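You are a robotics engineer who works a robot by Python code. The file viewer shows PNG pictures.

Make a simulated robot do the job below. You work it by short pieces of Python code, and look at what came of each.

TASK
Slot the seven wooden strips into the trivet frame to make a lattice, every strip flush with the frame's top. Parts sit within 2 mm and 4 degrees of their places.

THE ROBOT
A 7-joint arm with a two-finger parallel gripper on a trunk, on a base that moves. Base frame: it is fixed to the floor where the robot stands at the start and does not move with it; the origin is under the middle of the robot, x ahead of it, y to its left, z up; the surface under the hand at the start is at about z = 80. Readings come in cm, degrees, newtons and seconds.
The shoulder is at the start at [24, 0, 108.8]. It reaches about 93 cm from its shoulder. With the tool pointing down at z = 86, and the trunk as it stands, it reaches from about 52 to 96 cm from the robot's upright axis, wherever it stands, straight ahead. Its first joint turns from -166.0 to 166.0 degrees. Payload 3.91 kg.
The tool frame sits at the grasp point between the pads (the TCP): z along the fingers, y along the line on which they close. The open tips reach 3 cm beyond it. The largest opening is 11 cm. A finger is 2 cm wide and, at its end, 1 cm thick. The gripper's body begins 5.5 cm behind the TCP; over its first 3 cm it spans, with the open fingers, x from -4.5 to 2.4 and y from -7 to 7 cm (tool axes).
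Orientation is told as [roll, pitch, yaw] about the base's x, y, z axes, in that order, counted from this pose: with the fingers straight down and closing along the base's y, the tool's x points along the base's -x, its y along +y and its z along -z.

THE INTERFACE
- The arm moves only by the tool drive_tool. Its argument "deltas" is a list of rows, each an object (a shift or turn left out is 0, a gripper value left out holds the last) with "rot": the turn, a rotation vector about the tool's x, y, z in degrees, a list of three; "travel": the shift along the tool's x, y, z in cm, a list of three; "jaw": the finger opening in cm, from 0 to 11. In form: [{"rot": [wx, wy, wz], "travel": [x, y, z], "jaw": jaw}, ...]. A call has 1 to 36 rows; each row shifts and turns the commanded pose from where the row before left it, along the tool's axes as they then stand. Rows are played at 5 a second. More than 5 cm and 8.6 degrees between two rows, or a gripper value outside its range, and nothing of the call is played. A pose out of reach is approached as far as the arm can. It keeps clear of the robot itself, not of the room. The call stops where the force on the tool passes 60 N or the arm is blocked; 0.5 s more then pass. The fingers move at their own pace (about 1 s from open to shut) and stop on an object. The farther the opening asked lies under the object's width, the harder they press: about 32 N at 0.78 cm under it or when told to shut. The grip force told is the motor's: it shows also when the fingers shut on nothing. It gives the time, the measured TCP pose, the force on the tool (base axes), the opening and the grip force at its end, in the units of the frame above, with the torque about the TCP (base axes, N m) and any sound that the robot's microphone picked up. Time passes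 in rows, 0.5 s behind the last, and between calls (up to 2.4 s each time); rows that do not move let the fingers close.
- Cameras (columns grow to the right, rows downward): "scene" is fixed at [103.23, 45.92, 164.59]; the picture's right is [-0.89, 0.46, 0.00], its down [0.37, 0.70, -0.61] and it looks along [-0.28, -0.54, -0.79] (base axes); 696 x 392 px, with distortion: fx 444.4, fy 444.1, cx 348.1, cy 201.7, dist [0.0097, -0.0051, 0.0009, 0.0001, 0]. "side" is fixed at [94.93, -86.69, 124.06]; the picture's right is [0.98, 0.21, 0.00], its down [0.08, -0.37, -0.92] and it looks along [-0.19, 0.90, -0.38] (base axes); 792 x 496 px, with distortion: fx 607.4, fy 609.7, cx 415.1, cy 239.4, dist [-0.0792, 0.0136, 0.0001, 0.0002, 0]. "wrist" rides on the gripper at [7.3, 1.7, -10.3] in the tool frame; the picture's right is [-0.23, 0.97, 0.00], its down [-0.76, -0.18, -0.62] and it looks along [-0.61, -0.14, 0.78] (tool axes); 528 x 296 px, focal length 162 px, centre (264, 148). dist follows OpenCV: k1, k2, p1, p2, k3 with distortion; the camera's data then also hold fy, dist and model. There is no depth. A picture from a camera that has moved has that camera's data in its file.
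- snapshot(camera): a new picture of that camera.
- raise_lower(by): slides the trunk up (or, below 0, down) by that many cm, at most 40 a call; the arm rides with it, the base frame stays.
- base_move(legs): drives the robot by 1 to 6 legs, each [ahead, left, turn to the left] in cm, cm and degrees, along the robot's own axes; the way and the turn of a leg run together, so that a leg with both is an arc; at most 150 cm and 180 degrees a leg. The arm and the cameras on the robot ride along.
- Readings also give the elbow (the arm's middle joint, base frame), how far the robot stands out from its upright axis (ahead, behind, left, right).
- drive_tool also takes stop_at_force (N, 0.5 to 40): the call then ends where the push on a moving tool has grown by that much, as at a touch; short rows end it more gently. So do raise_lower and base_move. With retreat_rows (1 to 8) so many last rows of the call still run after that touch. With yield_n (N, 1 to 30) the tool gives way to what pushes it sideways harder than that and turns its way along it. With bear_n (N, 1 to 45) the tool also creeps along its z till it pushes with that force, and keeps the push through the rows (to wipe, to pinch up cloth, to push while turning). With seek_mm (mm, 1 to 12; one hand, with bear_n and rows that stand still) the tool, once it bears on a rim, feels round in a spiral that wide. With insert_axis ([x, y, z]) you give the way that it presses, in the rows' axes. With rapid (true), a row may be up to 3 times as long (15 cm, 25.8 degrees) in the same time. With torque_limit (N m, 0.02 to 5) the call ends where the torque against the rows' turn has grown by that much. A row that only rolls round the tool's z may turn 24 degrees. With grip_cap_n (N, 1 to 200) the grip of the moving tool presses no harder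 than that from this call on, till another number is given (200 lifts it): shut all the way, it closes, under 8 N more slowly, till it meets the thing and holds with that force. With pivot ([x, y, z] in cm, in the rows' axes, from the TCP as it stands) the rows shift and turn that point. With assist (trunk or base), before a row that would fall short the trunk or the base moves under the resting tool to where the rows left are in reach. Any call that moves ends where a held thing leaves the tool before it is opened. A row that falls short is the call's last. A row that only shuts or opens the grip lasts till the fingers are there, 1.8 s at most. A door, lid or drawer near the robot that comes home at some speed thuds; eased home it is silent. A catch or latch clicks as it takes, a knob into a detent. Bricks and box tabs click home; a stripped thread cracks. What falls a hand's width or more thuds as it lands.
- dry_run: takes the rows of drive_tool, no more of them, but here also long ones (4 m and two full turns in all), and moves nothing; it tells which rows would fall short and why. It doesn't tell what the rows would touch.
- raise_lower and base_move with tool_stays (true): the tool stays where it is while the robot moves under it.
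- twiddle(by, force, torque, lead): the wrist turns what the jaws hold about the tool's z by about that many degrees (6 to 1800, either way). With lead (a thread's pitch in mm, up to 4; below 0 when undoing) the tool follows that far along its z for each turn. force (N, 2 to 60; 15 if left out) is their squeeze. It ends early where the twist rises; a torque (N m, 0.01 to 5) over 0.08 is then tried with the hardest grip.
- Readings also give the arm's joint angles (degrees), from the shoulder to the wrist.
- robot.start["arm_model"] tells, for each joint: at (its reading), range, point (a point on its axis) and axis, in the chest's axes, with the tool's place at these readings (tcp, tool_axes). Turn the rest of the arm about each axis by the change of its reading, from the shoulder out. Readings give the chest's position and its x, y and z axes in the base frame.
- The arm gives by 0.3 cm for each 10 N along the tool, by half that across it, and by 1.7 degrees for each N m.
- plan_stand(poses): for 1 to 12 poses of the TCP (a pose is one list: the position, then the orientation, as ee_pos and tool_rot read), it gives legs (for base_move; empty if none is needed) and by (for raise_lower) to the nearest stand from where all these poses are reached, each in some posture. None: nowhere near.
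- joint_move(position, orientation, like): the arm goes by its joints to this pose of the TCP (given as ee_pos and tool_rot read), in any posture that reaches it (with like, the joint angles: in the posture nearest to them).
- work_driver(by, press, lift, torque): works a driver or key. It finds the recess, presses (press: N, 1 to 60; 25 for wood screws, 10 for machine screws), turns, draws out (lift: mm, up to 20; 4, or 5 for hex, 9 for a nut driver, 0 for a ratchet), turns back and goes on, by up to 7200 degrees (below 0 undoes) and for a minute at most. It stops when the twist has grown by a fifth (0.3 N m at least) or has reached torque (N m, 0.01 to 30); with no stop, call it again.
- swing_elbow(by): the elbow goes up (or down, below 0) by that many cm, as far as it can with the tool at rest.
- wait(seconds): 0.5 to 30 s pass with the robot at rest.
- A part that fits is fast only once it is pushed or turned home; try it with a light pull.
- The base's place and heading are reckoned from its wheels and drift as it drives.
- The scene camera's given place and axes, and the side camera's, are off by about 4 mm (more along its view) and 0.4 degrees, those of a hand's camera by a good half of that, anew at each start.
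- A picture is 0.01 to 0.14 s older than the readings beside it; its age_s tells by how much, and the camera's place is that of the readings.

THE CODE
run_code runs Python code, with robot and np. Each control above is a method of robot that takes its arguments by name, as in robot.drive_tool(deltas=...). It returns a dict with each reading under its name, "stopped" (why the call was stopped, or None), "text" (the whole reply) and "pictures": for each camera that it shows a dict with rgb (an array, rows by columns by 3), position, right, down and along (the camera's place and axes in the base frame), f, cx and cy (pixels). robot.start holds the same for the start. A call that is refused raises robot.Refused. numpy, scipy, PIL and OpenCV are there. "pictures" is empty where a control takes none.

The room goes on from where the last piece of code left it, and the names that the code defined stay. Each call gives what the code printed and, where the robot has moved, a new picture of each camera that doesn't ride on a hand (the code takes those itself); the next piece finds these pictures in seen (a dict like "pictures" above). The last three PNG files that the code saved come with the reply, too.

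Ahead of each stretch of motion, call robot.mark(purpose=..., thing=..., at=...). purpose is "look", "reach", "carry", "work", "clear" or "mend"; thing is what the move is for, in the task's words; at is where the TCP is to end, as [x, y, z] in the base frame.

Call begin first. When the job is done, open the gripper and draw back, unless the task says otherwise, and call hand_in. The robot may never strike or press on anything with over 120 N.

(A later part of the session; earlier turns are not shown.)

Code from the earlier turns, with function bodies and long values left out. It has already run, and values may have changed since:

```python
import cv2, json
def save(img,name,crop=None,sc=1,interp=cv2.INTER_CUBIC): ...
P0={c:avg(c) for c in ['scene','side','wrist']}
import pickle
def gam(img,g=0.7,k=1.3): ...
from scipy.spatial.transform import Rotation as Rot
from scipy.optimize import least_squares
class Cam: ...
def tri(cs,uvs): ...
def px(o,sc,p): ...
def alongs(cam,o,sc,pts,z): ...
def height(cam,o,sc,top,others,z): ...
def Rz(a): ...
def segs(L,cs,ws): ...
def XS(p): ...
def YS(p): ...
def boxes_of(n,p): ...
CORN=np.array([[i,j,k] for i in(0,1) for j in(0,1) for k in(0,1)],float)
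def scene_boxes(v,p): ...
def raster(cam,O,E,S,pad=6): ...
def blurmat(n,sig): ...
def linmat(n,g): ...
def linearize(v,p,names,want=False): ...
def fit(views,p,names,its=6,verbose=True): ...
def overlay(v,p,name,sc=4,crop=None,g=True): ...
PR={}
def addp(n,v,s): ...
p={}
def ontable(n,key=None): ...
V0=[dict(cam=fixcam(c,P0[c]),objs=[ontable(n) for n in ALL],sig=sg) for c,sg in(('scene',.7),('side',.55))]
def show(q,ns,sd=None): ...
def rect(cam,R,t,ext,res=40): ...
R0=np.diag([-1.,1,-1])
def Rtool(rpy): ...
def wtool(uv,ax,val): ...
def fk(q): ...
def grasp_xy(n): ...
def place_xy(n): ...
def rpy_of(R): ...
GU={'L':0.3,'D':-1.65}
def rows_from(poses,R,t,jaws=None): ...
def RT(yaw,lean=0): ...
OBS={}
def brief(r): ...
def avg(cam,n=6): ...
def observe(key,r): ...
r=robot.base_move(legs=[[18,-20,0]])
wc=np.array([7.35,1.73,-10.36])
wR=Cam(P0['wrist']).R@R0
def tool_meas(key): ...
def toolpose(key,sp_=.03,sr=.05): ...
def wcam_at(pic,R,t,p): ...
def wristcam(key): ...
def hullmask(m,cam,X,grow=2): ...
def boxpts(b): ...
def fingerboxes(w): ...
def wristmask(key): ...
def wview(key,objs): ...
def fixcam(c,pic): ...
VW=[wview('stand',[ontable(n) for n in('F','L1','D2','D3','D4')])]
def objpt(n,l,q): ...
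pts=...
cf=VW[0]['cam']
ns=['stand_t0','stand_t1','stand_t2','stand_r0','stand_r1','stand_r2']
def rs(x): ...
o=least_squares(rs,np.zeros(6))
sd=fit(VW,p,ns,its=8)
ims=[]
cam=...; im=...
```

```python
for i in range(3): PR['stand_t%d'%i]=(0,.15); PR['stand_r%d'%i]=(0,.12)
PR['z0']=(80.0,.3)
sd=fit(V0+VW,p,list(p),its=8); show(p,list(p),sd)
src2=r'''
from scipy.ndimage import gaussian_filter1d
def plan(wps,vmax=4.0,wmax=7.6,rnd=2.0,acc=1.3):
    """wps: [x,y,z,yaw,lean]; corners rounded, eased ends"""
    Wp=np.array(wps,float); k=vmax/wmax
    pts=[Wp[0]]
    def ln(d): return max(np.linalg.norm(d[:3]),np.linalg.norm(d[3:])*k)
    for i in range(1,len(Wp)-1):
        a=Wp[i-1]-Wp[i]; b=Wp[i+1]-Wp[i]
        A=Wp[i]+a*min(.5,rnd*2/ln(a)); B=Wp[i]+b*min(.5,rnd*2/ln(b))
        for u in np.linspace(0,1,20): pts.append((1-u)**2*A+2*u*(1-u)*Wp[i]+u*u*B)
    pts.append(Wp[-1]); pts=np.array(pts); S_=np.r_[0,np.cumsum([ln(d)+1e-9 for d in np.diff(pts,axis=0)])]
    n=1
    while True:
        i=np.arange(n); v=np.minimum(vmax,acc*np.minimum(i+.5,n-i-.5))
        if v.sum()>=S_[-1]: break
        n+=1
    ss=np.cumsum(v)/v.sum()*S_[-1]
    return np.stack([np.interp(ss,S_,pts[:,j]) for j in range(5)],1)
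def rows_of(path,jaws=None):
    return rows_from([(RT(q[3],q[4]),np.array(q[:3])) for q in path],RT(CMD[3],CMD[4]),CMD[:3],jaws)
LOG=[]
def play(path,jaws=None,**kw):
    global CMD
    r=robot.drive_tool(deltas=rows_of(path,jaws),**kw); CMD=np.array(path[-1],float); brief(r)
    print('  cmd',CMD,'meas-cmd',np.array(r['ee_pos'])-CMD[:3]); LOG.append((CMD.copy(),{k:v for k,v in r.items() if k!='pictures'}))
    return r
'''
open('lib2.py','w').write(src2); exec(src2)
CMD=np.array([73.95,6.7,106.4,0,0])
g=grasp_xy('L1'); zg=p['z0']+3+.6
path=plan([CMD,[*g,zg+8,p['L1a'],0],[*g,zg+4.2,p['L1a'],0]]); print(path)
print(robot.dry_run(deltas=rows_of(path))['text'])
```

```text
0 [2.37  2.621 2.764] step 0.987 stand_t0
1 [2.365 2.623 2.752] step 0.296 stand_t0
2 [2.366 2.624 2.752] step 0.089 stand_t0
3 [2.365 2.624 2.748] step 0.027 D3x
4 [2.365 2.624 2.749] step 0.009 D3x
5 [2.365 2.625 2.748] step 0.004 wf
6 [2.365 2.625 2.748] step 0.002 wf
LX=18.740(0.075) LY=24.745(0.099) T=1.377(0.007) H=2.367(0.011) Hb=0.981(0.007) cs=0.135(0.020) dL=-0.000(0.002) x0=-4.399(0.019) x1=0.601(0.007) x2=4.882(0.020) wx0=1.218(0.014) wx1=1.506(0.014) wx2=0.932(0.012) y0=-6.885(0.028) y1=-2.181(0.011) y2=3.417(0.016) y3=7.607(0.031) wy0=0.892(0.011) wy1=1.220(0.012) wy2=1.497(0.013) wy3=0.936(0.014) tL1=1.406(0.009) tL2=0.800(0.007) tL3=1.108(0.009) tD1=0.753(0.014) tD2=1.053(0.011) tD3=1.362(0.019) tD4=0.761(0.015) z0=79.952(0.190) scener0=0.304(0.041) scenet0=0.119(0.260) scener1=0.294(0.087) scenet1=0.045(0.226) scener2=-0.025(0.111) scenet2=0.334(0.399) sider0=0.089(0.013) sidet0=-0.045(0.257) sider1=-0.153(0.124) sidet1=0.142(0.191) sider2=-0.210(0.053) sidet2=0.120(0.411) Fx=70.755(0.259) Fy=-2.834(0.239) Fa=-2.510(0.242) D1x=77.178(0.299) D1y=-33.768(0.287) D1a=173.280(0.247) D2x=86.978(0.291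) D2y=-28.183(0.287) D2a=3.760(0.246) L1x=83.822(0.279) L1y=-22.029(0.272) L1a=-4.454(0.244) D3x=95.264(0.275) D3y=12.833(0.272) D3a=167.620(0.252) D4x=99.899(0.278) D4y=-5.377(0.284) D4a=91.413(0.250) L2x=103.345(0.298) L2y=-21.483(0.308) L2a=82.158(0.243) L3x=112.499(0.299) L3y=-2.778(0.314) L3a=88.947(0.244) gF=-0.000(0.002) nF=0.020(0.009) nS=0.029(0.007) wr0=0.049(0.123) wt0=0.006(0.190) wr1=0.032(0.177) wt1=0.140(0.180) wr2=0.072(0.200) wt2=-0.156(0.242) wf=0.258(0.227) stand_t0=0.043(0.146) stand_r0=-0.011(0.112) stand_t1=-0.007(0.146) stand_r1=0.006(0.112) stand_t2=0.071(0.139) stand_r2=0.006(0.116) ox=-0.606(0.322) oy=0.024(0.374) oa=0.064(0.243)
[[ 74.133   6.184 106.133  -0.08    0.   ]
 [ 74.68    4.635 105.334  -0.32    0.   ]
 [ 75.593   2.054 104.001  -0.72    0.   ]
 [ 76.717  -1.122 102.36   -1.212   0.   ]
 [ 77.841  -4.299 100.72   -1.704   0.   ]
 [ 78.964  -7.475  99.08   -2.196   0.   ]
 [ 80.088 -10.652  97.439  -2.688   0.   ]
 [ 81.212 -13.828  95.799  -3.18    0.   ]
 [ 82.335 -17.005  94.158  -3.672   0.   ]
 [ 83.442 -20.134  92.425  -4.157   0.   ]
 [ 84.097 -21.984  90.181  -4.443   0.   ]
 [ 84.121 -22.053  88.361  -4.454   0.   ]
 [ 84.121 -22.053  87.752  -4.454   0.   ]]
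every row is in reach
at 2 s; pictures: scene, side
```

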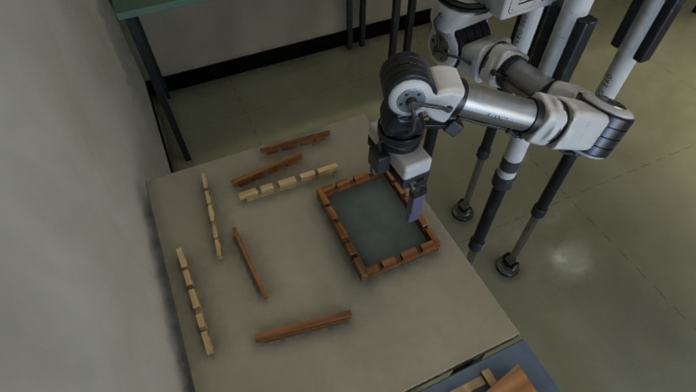

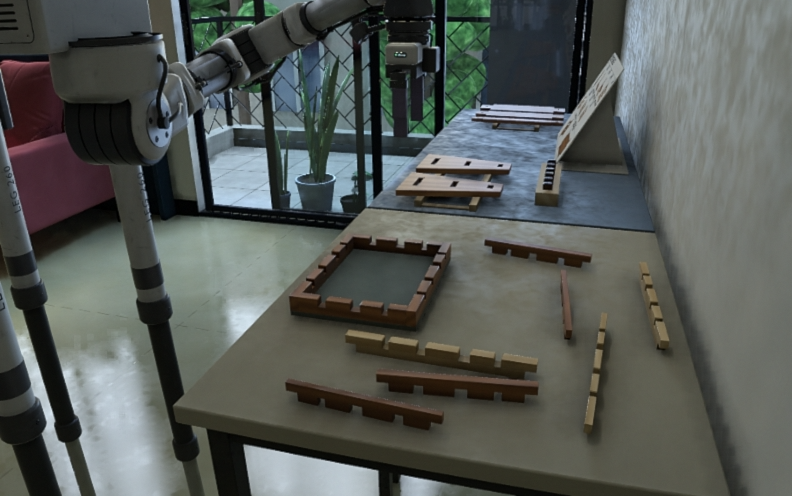

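```python
fl=lambda a:[round(float(x),2) for x in a]
robot.mark(purpose='reach',thing='thick light strip',at=fl([*g,zg]))
r=play(path,np.maximum(np.linspace(10,0,len(path)),4.0))
o=observe('preL1',r); R,t=tool_meas('preL1'); print(t,rpy_of(R),r['chest axes'])
save(gam(o['wrist']['rgb'],.8,1.2),'a.png',None,3)
v=wview('preL1',[ontable(n) for n in('F','L1','D2','D1','D4')]); overlay(v,p,'b.png',3,g=False)
```

```text
{'stopped': None, 't': 5.6, 'ee_pos': [83.83, -21.86, 87.67], 'tool_rot': [0.0, -0.1, -4.3], 'force': [-0.1, 0.1, 1.4], 'moment': [-0.02, -0.03, 0.0], 'width': 4.17, 'gripper_force': 0.0, 'joint angles': [-56.5, 96.9, 94.8, 119.6, 86.4, 82.5, 121.9], 'chest position': [31.64, -19.6, 108.91]}
  > joints allow a turn about the tool's z of: [50.0, -300.0]
  cmd [ 84.121 -22.053  87.752  -4.454   0.   ] meas-cmd [-0.291  0.193 -0.082]
[ 83.862 -21.791  87.788] [ 0.022  0.011 -4.454] [[1.0, 0.0008, 0.0], [-0.0008, 1.0, 0.0], [0.0, 0.0, 1.0]]
at 6 s; pictures: scene, side, a.png, b.png
```

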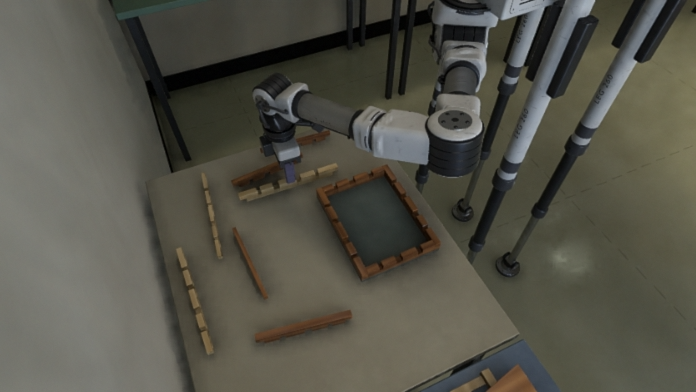

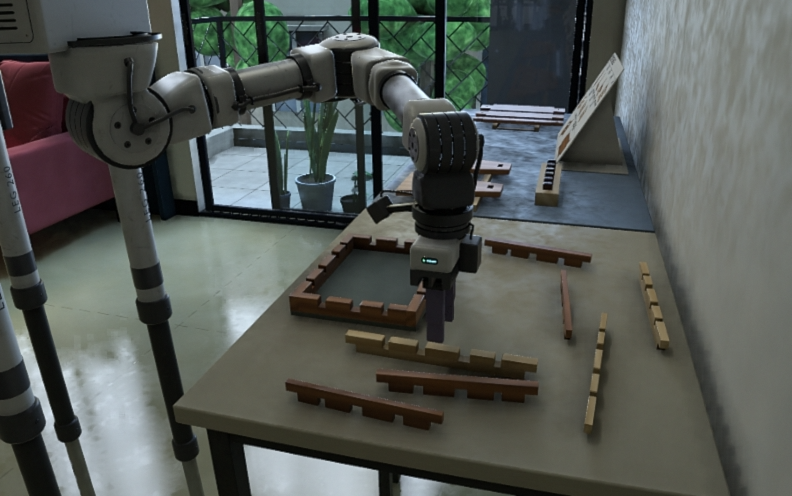

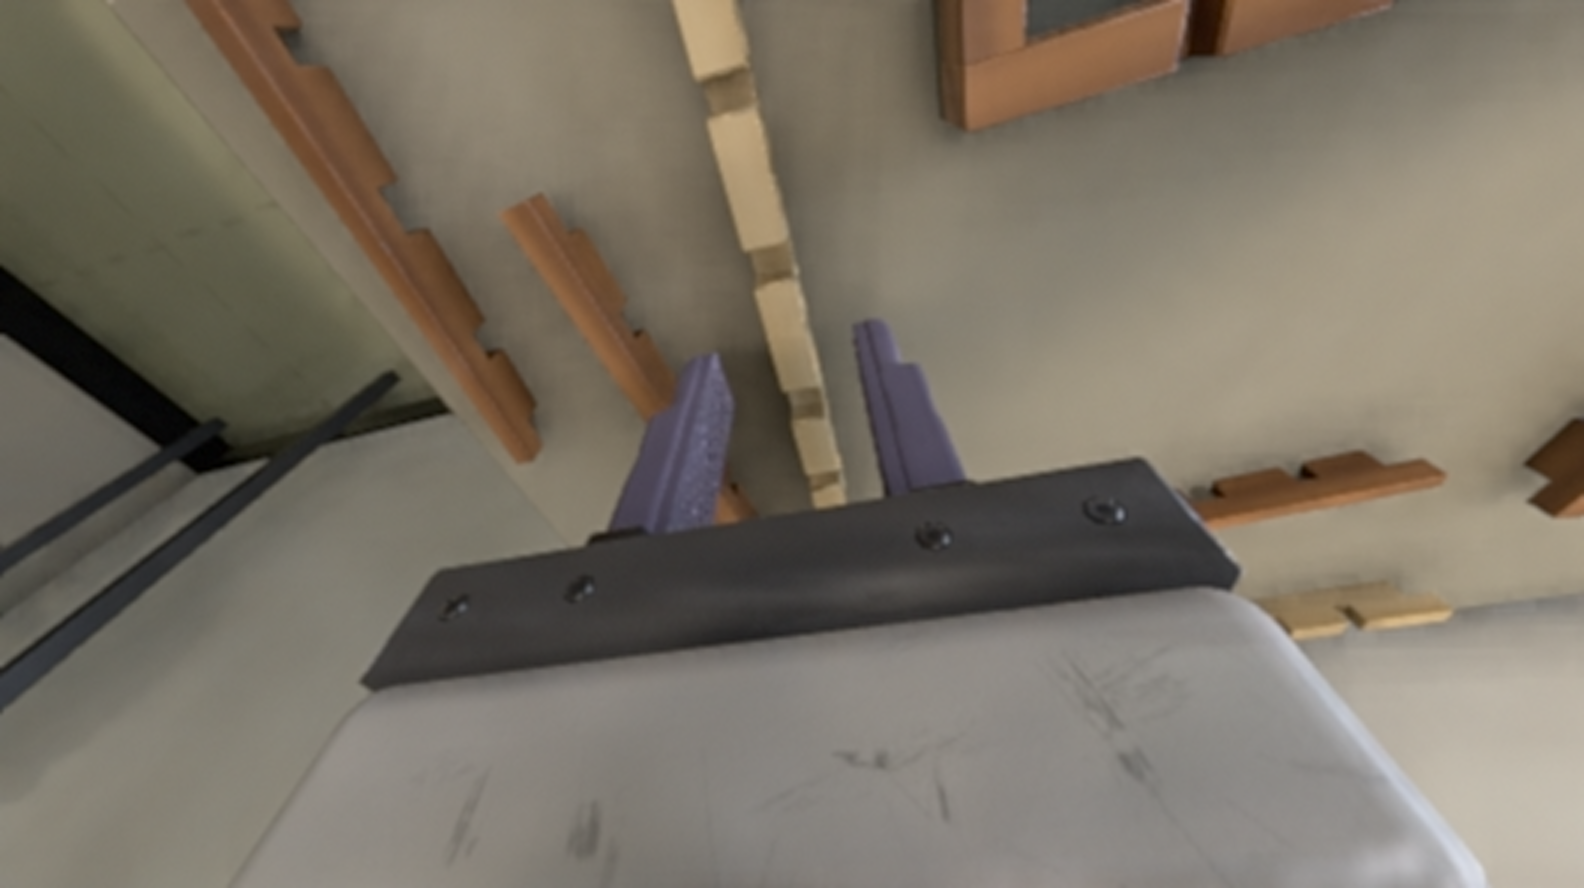

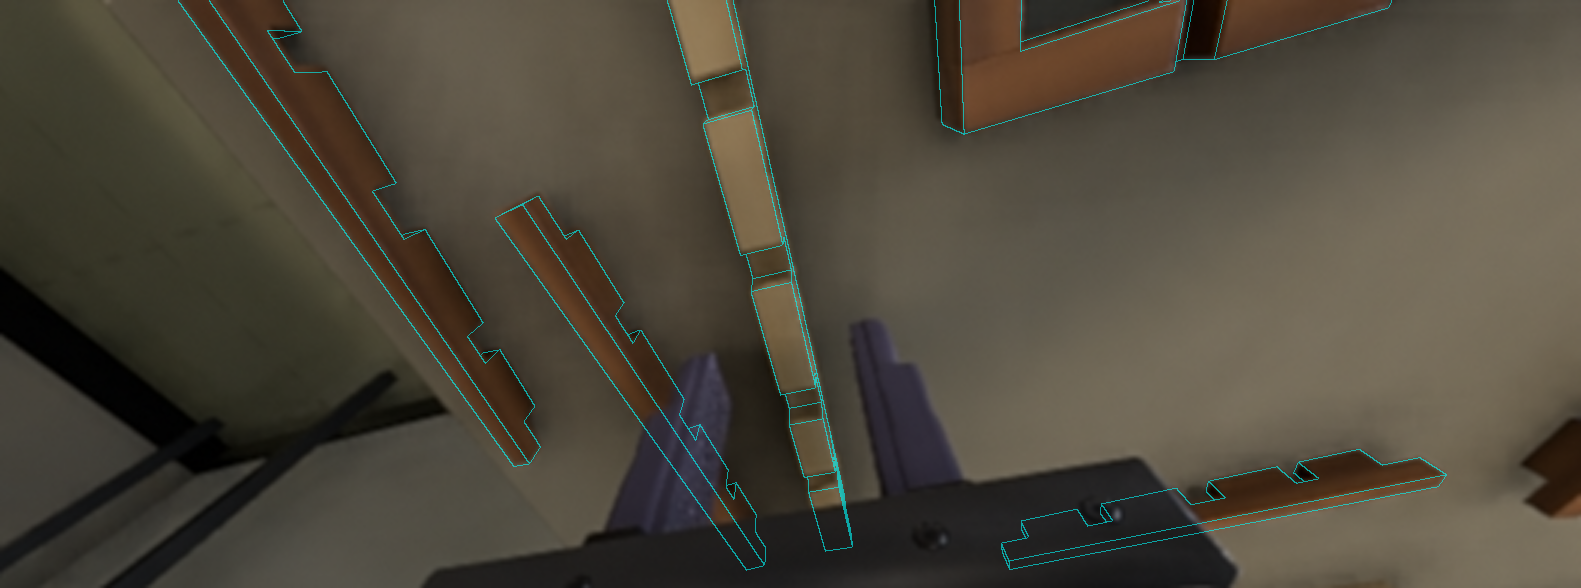

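```python
_bo=boxes_of
def boxes_of(n,p):
    if n[0]=='G':
        w=float(n[1:]); B=[]; a=p['gw']
        for sg in(-1,1):
            for th,za,zb in((.9,0.,p['gz']),(1.4,-4.,0.)):
                ys=sorted([sg*w/2,sg*(w/2+th)]); B.append([-a,ys[0],za,a,ys[1],zb])
        return np.array(B)
    return _bo(n,p)
addp('gw',.97,.1); addp('gz',2.98,.03)
def armmask(key,c,fingers=False):
    ob=OBS[key]; cam=fixcam(c,ob[c])(p); R,t=tool_meas(key); m=np.ones(cam.img.shape[:2],np.uint8); w=ob['r']['width']
    Bs=[[-2.6,-5.6,-11,2.6,5.6,-5.3],[-4.8,-3,-10.5,-2,3,-5.3],[-1.5,-w/2-1.8,-6,1.5,w/2+1.8,-3.5],[-4.8,-4.8,-27,4.8,4.8,-10],[3,-.5,-14,10.3,4.3,-8.8]]
    if fingers: Bs+=fingerboxes(w)
    for b in Bs: hullmask(m,cam,boxpts(b)@R.T+t,1)
    P=fk(np.array(ob['r']['joint angles']))[2]+np.array(ob['r']['chest position'])
    sph=np.random.RandomState(0).randn(200,3); sph/=np.linalg.norm(sph,axis=1)[:,None]
    for a,b,ra,rb in((P[1],P[3],7,8),(P[3],P[4],8,6.5),(P[4],P[5],6.5,6)):
        hullmask(m,cam,np.vstack([a+sph*ra,b+sph*rb]),1)
    return m>0
def fview(key,c,objs,fingers=True):
    if fingers: objs=objs+[('G%.3f'%OBS[key]['r']['width'],toolpose(key))]
    return dict(cam=fixcam(c,OBS[key][c]),objs=objs,sig={'scene':.62,'side':.55}[c],gamma=1.6,mask=armmask(key,c,not fingers),key=key,c=c)
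toolpose('preL1')
VW.append(v)
ns=['preL1_t0','preL1_t1','preL1_t2']
for n in ns: PR[n]=(0,1)
fit([v],p,ns,its=8,verbose=False); show(p,ns)
for n in ns: PR[n]=(0,.02)
VF=[fview('preL1',c,[ontable(n) for n in('F','L1','D2')]) for c in('scene','side')]
sd=fit(V0+VW+VF,p,list(p),its=8); show(p,list(p),sd)
overlay(VF[0],p,'a.png',7);overlay(VF[1],p,'b.png',6);overlay(v,p,'c.png',3)
for sg in(.4,.5,.65,.8): print(sg,linearize(dict(v,sig=sg),p,[])['rms'])
```

```text
preL1_t0=0.077 preL1_t1=-0.049 preL1_t2=0.041
0 [2.365 2.625 2.749 2.999 2.299 2.564] step 0.163 L3x
1 [2.367 2.63  2.75  2.893 2.276 2.477] step 0.104 scenet2
2 [2.367 2.632 2.751 2.881 2.272 2.458] step 0.044 D3a
3 [2.367 2.633 2.752 2.877 2.272 2.457] step 0.021 scenet2
4 [2.368 2.634 2.75  2.878 2.271 2.458] step 0.009 sidet2
5 [2.368 2.633 2.752 2.879 2.271 2.456] step 0.008 D1x
6 [2.368 2.634 2.751 2.879 2.271 2.457] step 0.008 sidet2
7 [2.368 2.634 2.752 2.878 2.271 2.457] step 0.017 scenet2
LX=18.685(0.049) LY=24.670(0.065) T=1.376(0.005) H=2.352(0.007) Hb=0.979(0.005) cs=0.119(0.017) dL=-0.001(0.002) x0=-4.382(0.013) x1=0.600(0.006) x2=4.871(0.014) wx0=1.215(0.010) wx1=1.501(0.012) wx2=0.918(0.010) y0=-6.865(0.019) y1=-2.178(0.008) y2=3.402(0.011) y3=7.592(0.021) wy0=0.900(0.007) wy1=1.220(0.009) wy2=1.508(0.010) wy3=0.926(0.012) tL1=1.378(0.005) tL2=0.798(0.006) tL3=1.105(0.008) tD1=0.773(0.011) tD2=1.056(0.008) tD3=1.362(0.018) tD4=0.783(0.013) z0=80.060(0.043) scener0=0.348(0.035) scenet0=0.093(0.257) scener1=0.269(0.083) scenet1=-0.053(0.203) scener2=0.021(0.106) scenet2=0.556(0.306) sider0=0.095(0.010) sidet0=-0.029(0.251) sider1=-0.137(0.120) sidet1=0.055(0.107) sider2=-0.200(0.051) sidet2=0.402(0.325) Fx=70.606(0.058) Fy=-2.799(0.069) Fa=-2.419(0.117) D1x=77.063(0.036) D1y=-33.618(0.059) D1a=173.415(0.124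) D2x=86.818(0.028) D2y=-28.037(0.048) D2a=3.830(0.121) L1x=83.655(0.023) L1y=-21.919(0.044) L1a=-4.395(0.118) D3x=95.021(0.076) D3y=12.855(0.104) D3a=167.714(0.135) D4x=99.675(0.056) D4y=-5.309(0.072) D4a=91.372(0.130) L2x=103.126(0.057) L2y=-21.332(0.058) L2a=82.239(0.119) L3x=112.225(0.084) L3y=-2.674(0.090) L3a=89.026(0.120) gF=-0.000(0.002) nF=0.023(0.007) nS=0.032(0.006) wr0=-0.027(0.068) wt0=0.043(0.042) wr1=-0.043(0.080) wt1=0.161(0.039) wr2=0.230(0.095) wt2=-0.247(0.049) wf=0.060(0.191) stand_t0=-0.033(0.072) stand_r0=0.043(0.070) stand_t1=-0.084(0.079) stand_r1=-0.051(0.071) stand_t2=-0.039(0.057) stand_r2=-0.080(0.053) ox=-0.738(0.207) oy=-0.022(0.322) oa=0.128(0.160) preL1_t0=0.002(0.020) preL1_r0=0.006(0.046) preL1_t1=0.001(0.020) preL1_r1=0.021(0.046) preL1_t2=0.001(0.020) preL1_r2=0.007(0.046) gw=0.985(0.009) gz=2.972(0.028)
0.4 3.101209710040686
0.5 2.981488727269261
0.65 2.8787119903223783
0.8 2.8623958125376228
at 6 s; pictures: a.png, b.png, c.png
```

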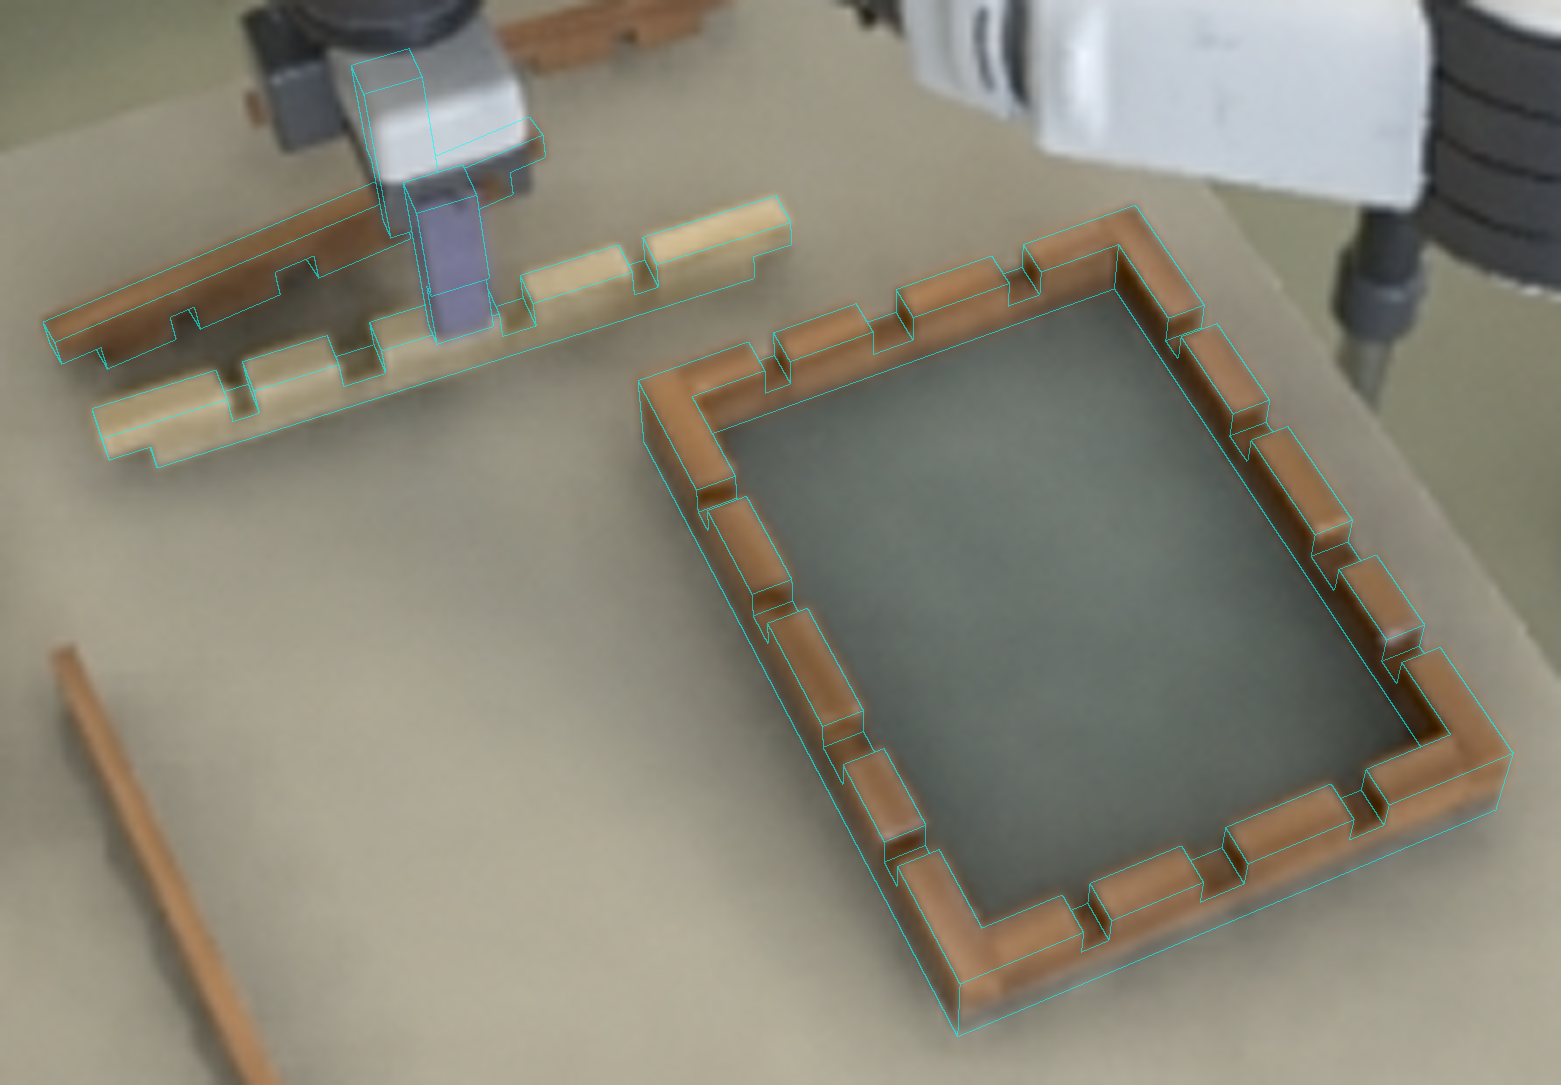

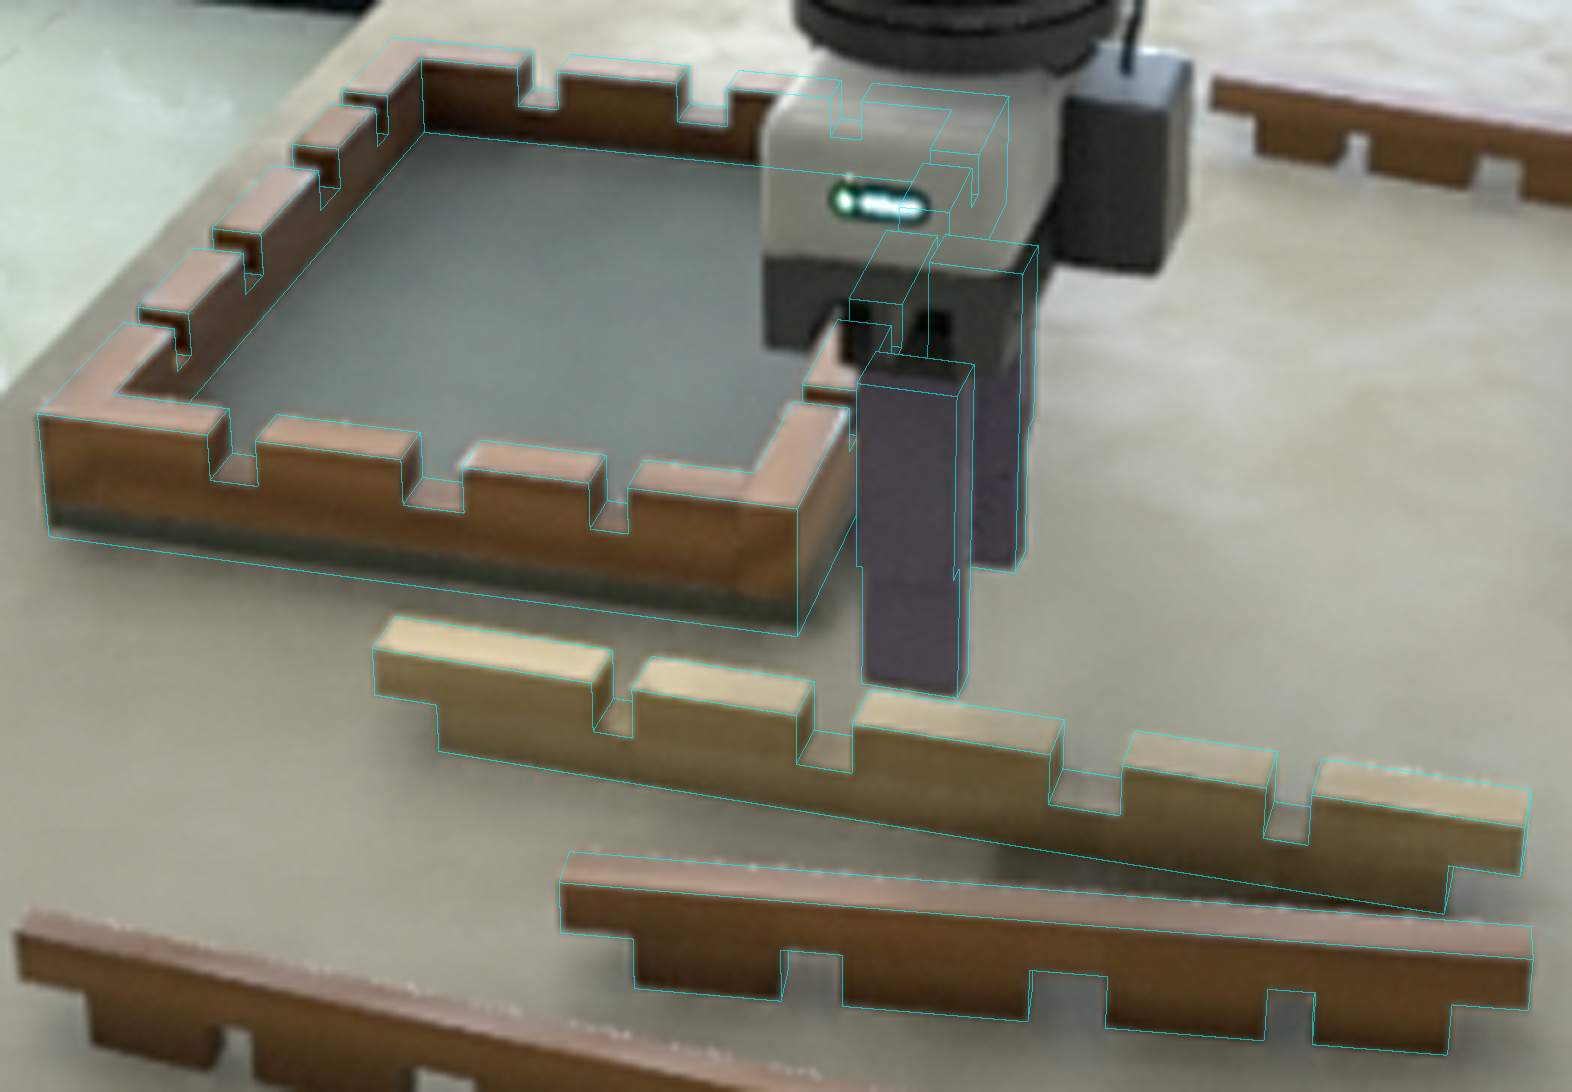

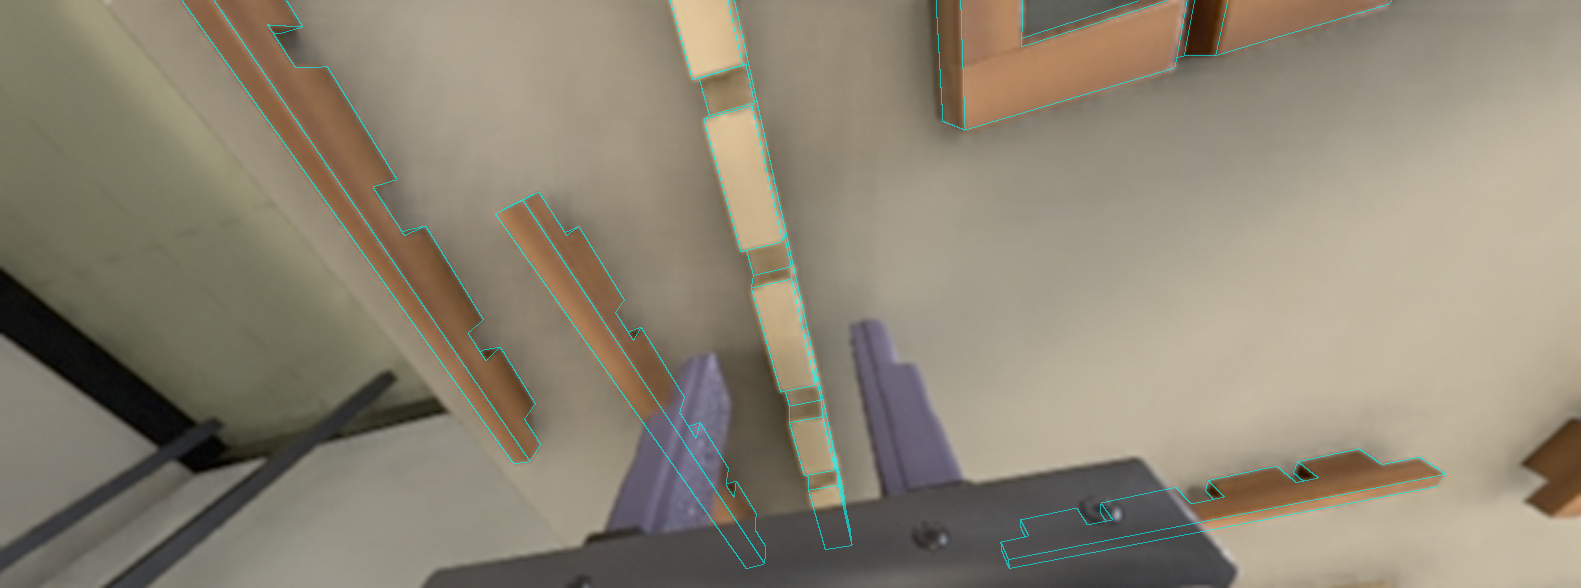

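```python
def rebase(key):
    global CMD
    R,t=tool_meas(key); M=Rot.from_euler('y',CMD[4],degrees=True).as_matrix()@R; e=rpy_of(M)
    dy=(e[2]-CMD[3]+180)%360-180
    print(key,'exact',t,e,'minus cmd',t-CMD[:3],round(dy,3)); return np.array([*t,CMD[3]+dy,CMD[4]])
CMD=rebase('preL1')
g=grasp_xy('L1'); zg=p['z0']+3.6
path=plan([CMD,[*g,zg,p['L1a'],0]],acc=.9); n=len(path)
path=np.vstack([path,path[-1],path[-1]])
r=play(path,[None]*n+[0,0])
o=observe('gL1',r); rebase('gL1')
save(gam(o['wrist']['rgb'],.8,1.2),'a.png',None,3)
```

```text
preL1 exact [ 83.862 -21.791  87.788] [ 0.022  0.011 -4.454] minus cmd [-0.259  0.261  0.036] -0.0
{'stopped': None, 't': 8.3, 'ee_pos': [83.83, -21.94, 83.7], 'tool_rot': [0.0, 0.0, -4.4], 'force': [-0.1, -0.1, 0.2], 'moment': [-0.01, 0.06, -0.04], 'width': 1.3, 'gripper_force': 31.8, 'joint angles': [-55.6, 94.1, 99.8, 119.0, 91.1, 79.5, 121.3], 'chest position': [31.64, -19.6, 108.91]}
  > mean force: [0.21, 0.3, -0.05]
  > joints allow a turn about the tool's z of: [50.0, -290.0]
  cmd [ 83.955 -21.942  83.66   -4.395   0.   ] meas-cmd [-0.125  0.002  0.04 ]
gL1 exact [ 83.934 -21.979  83.678] [-0.055 -0.048 -4.399] minus cmd [-0.021 -0.037  0.018] -0.004
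at 8 s; pictures: scene, side, a.png
```

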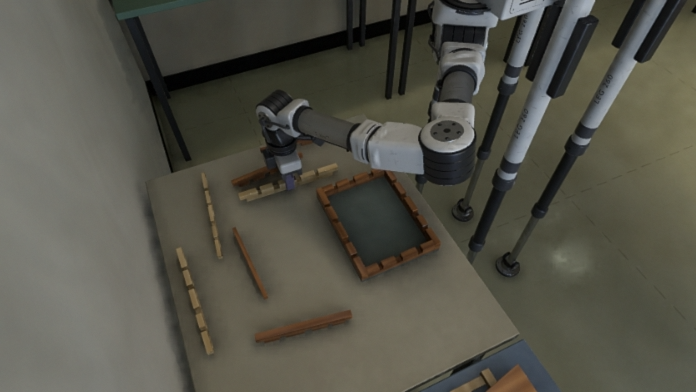

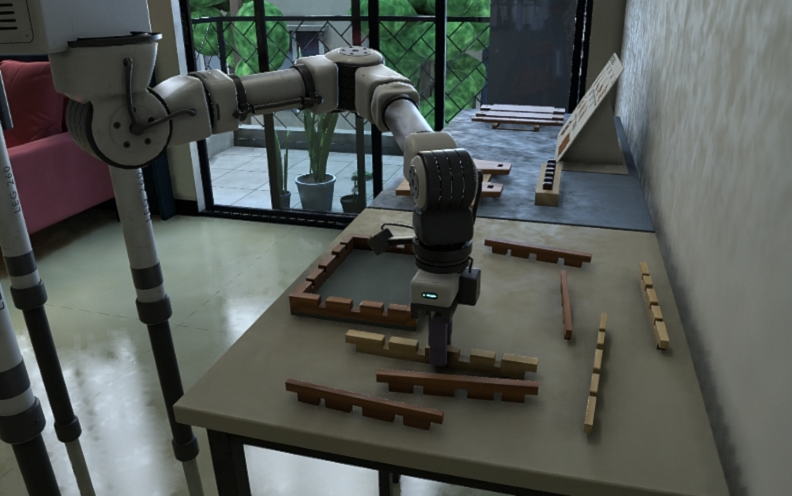

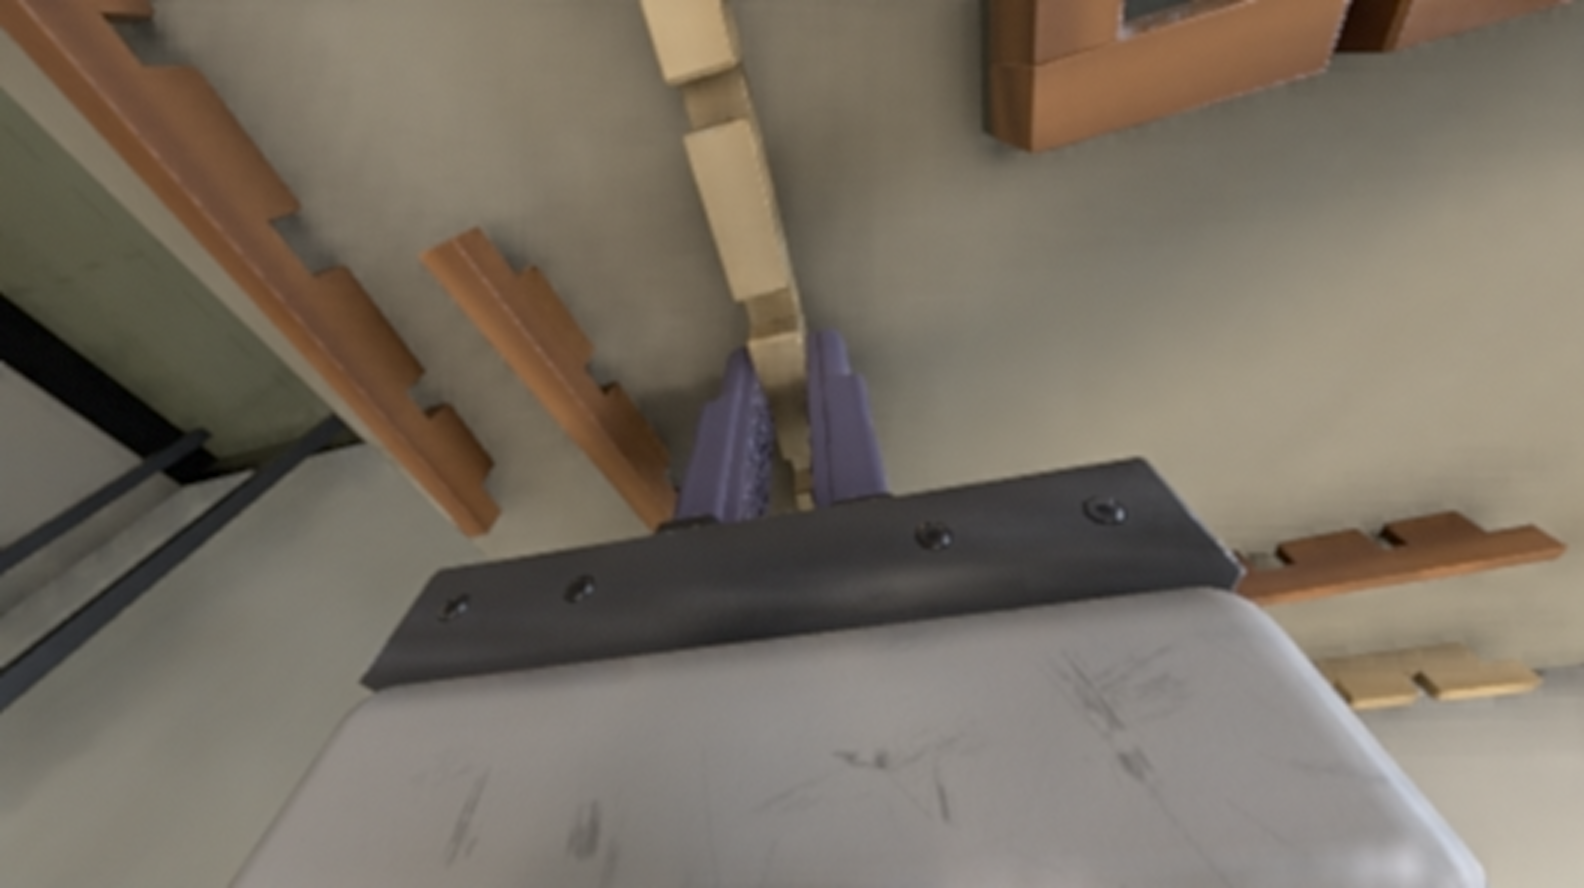

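```python
def held(n,key,hk,flip=False):
    tf=toolpose(key,.015,.02)
    if hk+'x' not in p:
        addp(hk+'x',-GU[n[0]],.3); addp(hk+'y',0,.02); addp(hk+'z',p['H']-3.6,.2); addp(hk+'r0',0,.3); addp(hk+'r1',0,.4); addp(hk+'r2',0,.08)
    def f(p):
        R,t=tf(p); A=R@R0@Rz(180 if flip else 0)
        return A@Rot.from_rotvec([p[hk+'r%d'%i] for i in range(3)],degrees=True).as_matrix(), t+A@[p[hk+'x'],p[hk+'y'],p[hk+'z']]
    return (n,f)
def wview(key,objs): return dict(cam=wristcam(key),objs=objs,sig=.72,gamma=1.6,mask=wristmask(key),S=3,band=9,g=7,key=key,c='wrist')
toolpose('gL1',.015,.02)
VW.append(wview('gL1',[ontable(n) for n in('F','D2','D1','D4','L3')]+[held('L1','gL1','hL1g')]))
sd=fit(V0+VW+VF,p,list(p),its=6); show(p,[n for n in p if n[0] in'hwFz'],sd)
pl=place_xy('L1'); zs=zg+p['Hb']; zh=zs+p['H']+.5; ya=p['Fa']+90
path=plan([CMD,[*CMD[:2],90.5,CMD[3],0],[*pl,90.5,ya,0],[*pl,zh,ya,0]]); print(path)
robot.mark(purpose='carry',thing='thick light strip',at=fl([*pl,zs]))
r=play(path)
o=observe('hL1',r); rebase('hL1')
save(gam(o['wrist']['rgb'],.8,1.2),'a.png',None,3)
```

```text
0 [2.368 2.634 2.75  2.879 3.557 2.271 2.456] step 0.337 hL1gr1
1 [2.368 2.636 2.752 2.878 3.212 2.269 2.459] step 0.299 hL1gr1
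2 [2.371 2.636 2.749 2.876 3.075 2.272 2.459] step 0.046 D1a
3 [2.373 2.638 2.751 2.873 3.022 2.271 2.46 ] step 0.015 wf
4 [2.374 2.638 2.752 2.872 3.016 2.271 2.459] step 0.030 hL1gr1
5 [2.374 2.638 2.752 2.871 3.017 2.272 2.459] step 0.016 hL1gr1
wx0=1.219(0.010) wx1=1.503(0.011) wx2=0.915(0.009) wy0=0.911(0.005) wy1=1.217(0.009) wy2=1.507(0.010) wy3=0.930(0.011) z0=80.072(0.034) Fx=70.674(0.046) Fy=-2.861(0.051) Fa=-2.493(0.083) wr0=0.008(0.044) wt0=0.070(0.020) wr1=0.015(0.054) wt1=0.134(0.027) wr2=0.098(0.065) wt2=-0.224(0.044) wf=0.001(0.166) hL1gx=-0.240(0.012) hL1gy=-0.002(0.018) hL1gz=-1.250(0.043) hL1gr0=-0.253(0.176) hL1gr1=0.083(0.284) hL1gr2=0.046(0.070)
[[ 83.955 -21.942  84.306  -4.395   0.   ]
 [ 83.955 -21.942  86.244  -4.395   0.   ]
 [ 83.75  -21.63   89.429  -2.913   0.   ]
 [ 82.714 -20.046  90.5     4.606   0.   ]
 [ 81.673 -18.456  90.5    12.16    0.   ]
 [ 80.632 -16.865  90.5    19.714   0.   ]
 [ 79.59  -15.274  90.5    27.269   0.   ]
 [ 78.549 -13.683  90.5    34.823   0.   ]
 [ 77.508 -12.092  90.5    42.377   0.   ]
 [ 76.467 -10.501  90.5    49.931   0.   ]
 [ 75.426  -8.91   90.5    57.485   0.   ]
 [ 74.385  -7.319  90.5    65.04    0.   ]
 [ 73.343  -5.728  90.5    72.594   0.   ]
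 [ 72.302  -4.137  90.499  80.148   0.   ]
 [ 71.456  -2.844  89.957  86.286   0.   ]
 [ 71.288  -2.587  88.132  87.507   0.   ]
 [ 71.288  -2.587  87.486  87.507   0.   ]]
{'stopped': 'stopped in row 11: the held thing left the tool; the commanded pose is now the measured one', 't': 10.9, 'ee_pos': [75.57, -9.1, 90.69], 'tool_rot': [-0.1, -0.3, 55.7], 'force': [0.0, -1.3, 0.1], 'moment': [0.04, 0.01, -0.02], 'width': 0.0, 'gripper_force': 23.9, 'joint angles': [-83.5, 102.5, 91.4, 132.3, 81.9, 80.6, 76.4], 'chest position': [31.65, -19.61, 108.91]}
  > joints allow a turn about the tool's z of: [90.0, -150.0]
  > stopped in row 11: the held thing left the tool; the commanded pose is now the measured one
  cmd [71.288 -2.587 87.486 87.507  0.   ] meas-cmd [ 4.282 -6.513  3.204]
hL1 exact [75.725 -9.138 90.656] [-0.028 -0.272 55.67 ] minus cmd [ 4.437 -6.551  3.17 ] -31.837
at 11 s; pictures: scene, side, a.png
```

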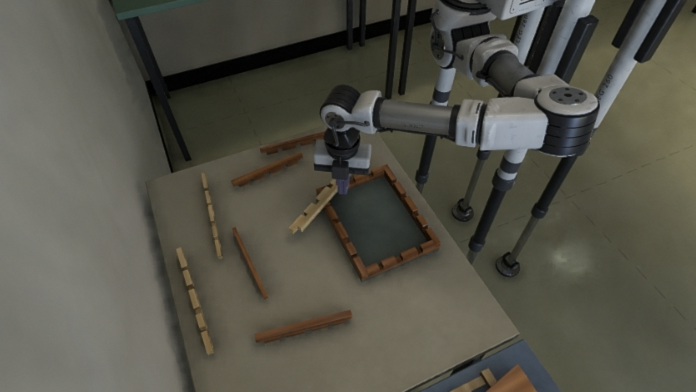

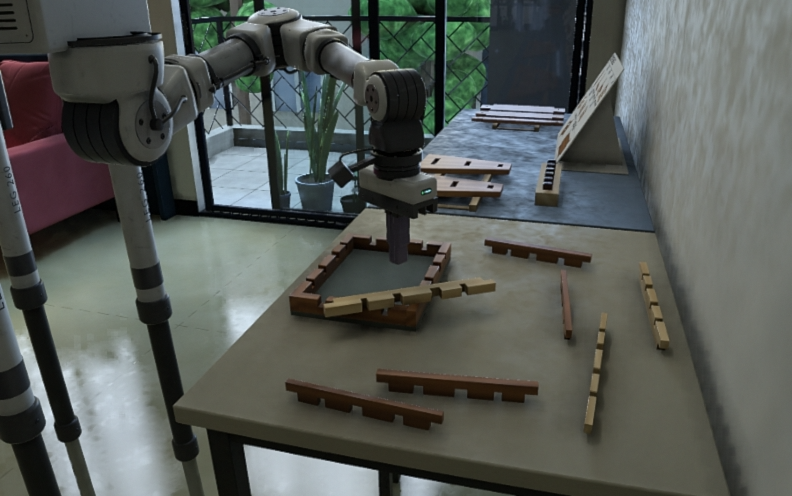

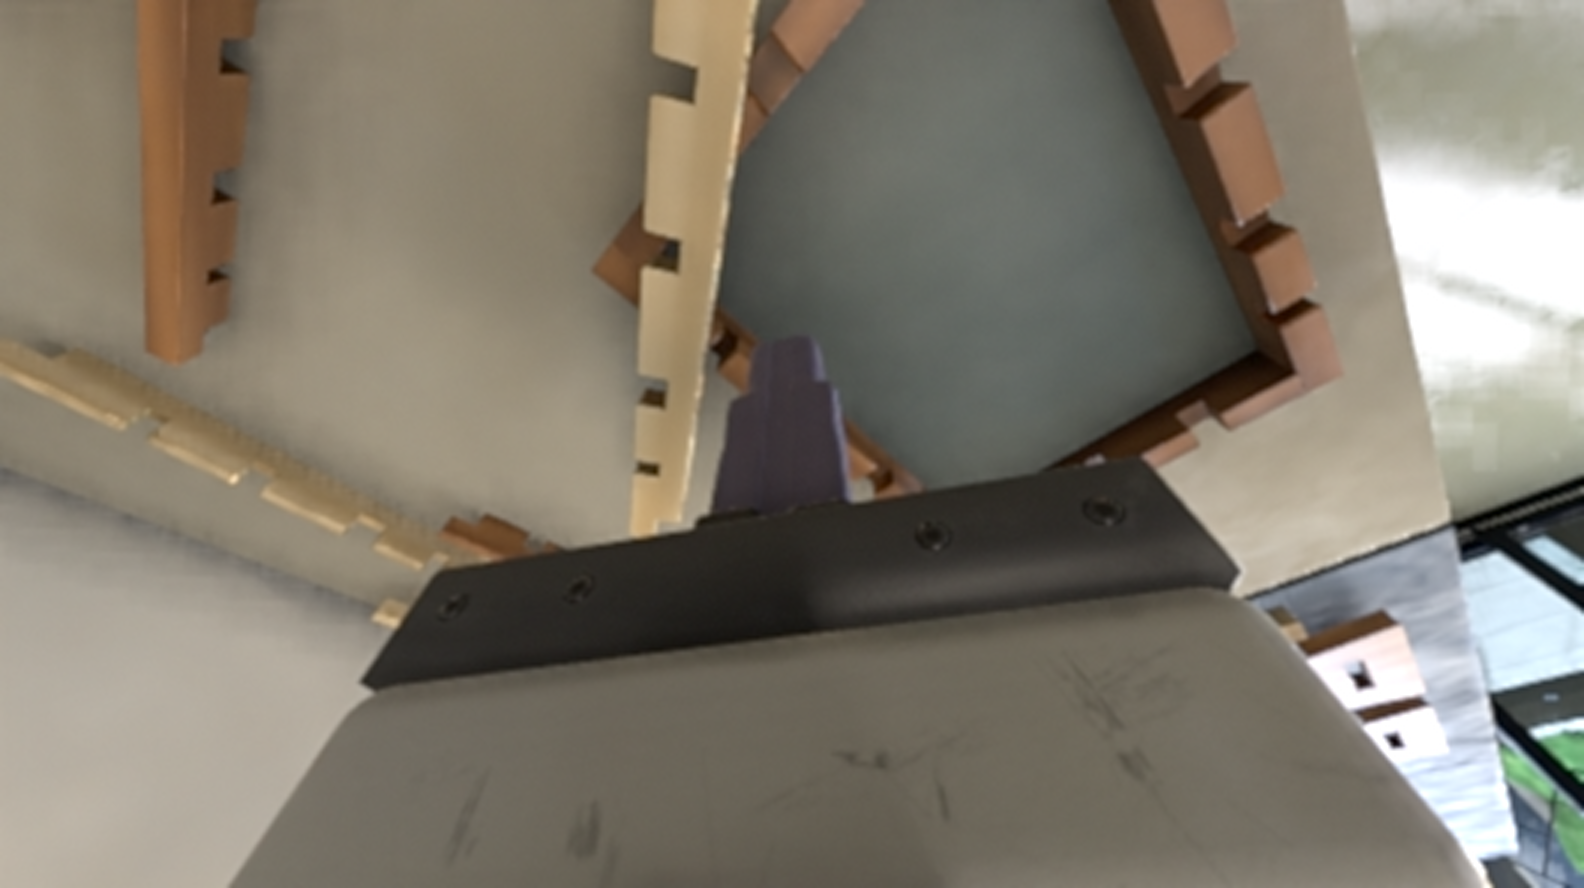

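```python
print(r['text'])
OBS['fall']=OBS.pop('hL1')
o=observe('drop',r); rebase('drop'); print(o['wrist']['age_s'])
save(gam(o['wrist']['rgb'],.8,1.2),'a.png',None,3)
save(gam(o['side']['rgb']),'b.png',(275,190,555,400),6)
save(gam(o['scene']['rgb']),'c.png',(250,130,450,290),7)
```

```text
t: 10.9
ee_pos: [75.57, -9.1, 90.69]
tool_rot: [-0.1, -0.3, 55.7]
force: [0.0, -1.3, 0.1]
moment: [0.04, 0.01, -0.02]
width: 0.0
gripper_force: 23.9
joint angles: [-83.5, 102.5, 91.4, 132.3, 81.9, 80.6, 76.4]
elbow: [49.08, 14.46, 116.47]
joints allow a turn about the tool's z of: [90.0, -150.0]
trunk travel left (down, up): [-60.3, 7.9]
robot x, y, heading: [17.92, -20.17, -0.0]
stands out: [64.0, 34.0, 42.0, 34.0]
chest position: [31.65, -19.61, 108.91]
chest axes: [[1.0, 0.0007, -0.0001], [-0.0007, 1.0, 0.0001], [0.0001, -0.0001, 1.0]]
stopped in row 11: the held thing left the tool; the commanded pose is now the measured one
drop exact [75.725 -9.138 90.656] [-0.028 -0.272 55.67 ] minus cmd [ 4.437 -6.551  3.17 ] -31.837
0.035
at 11 s; pictures: a.png, b.png, c.png
```

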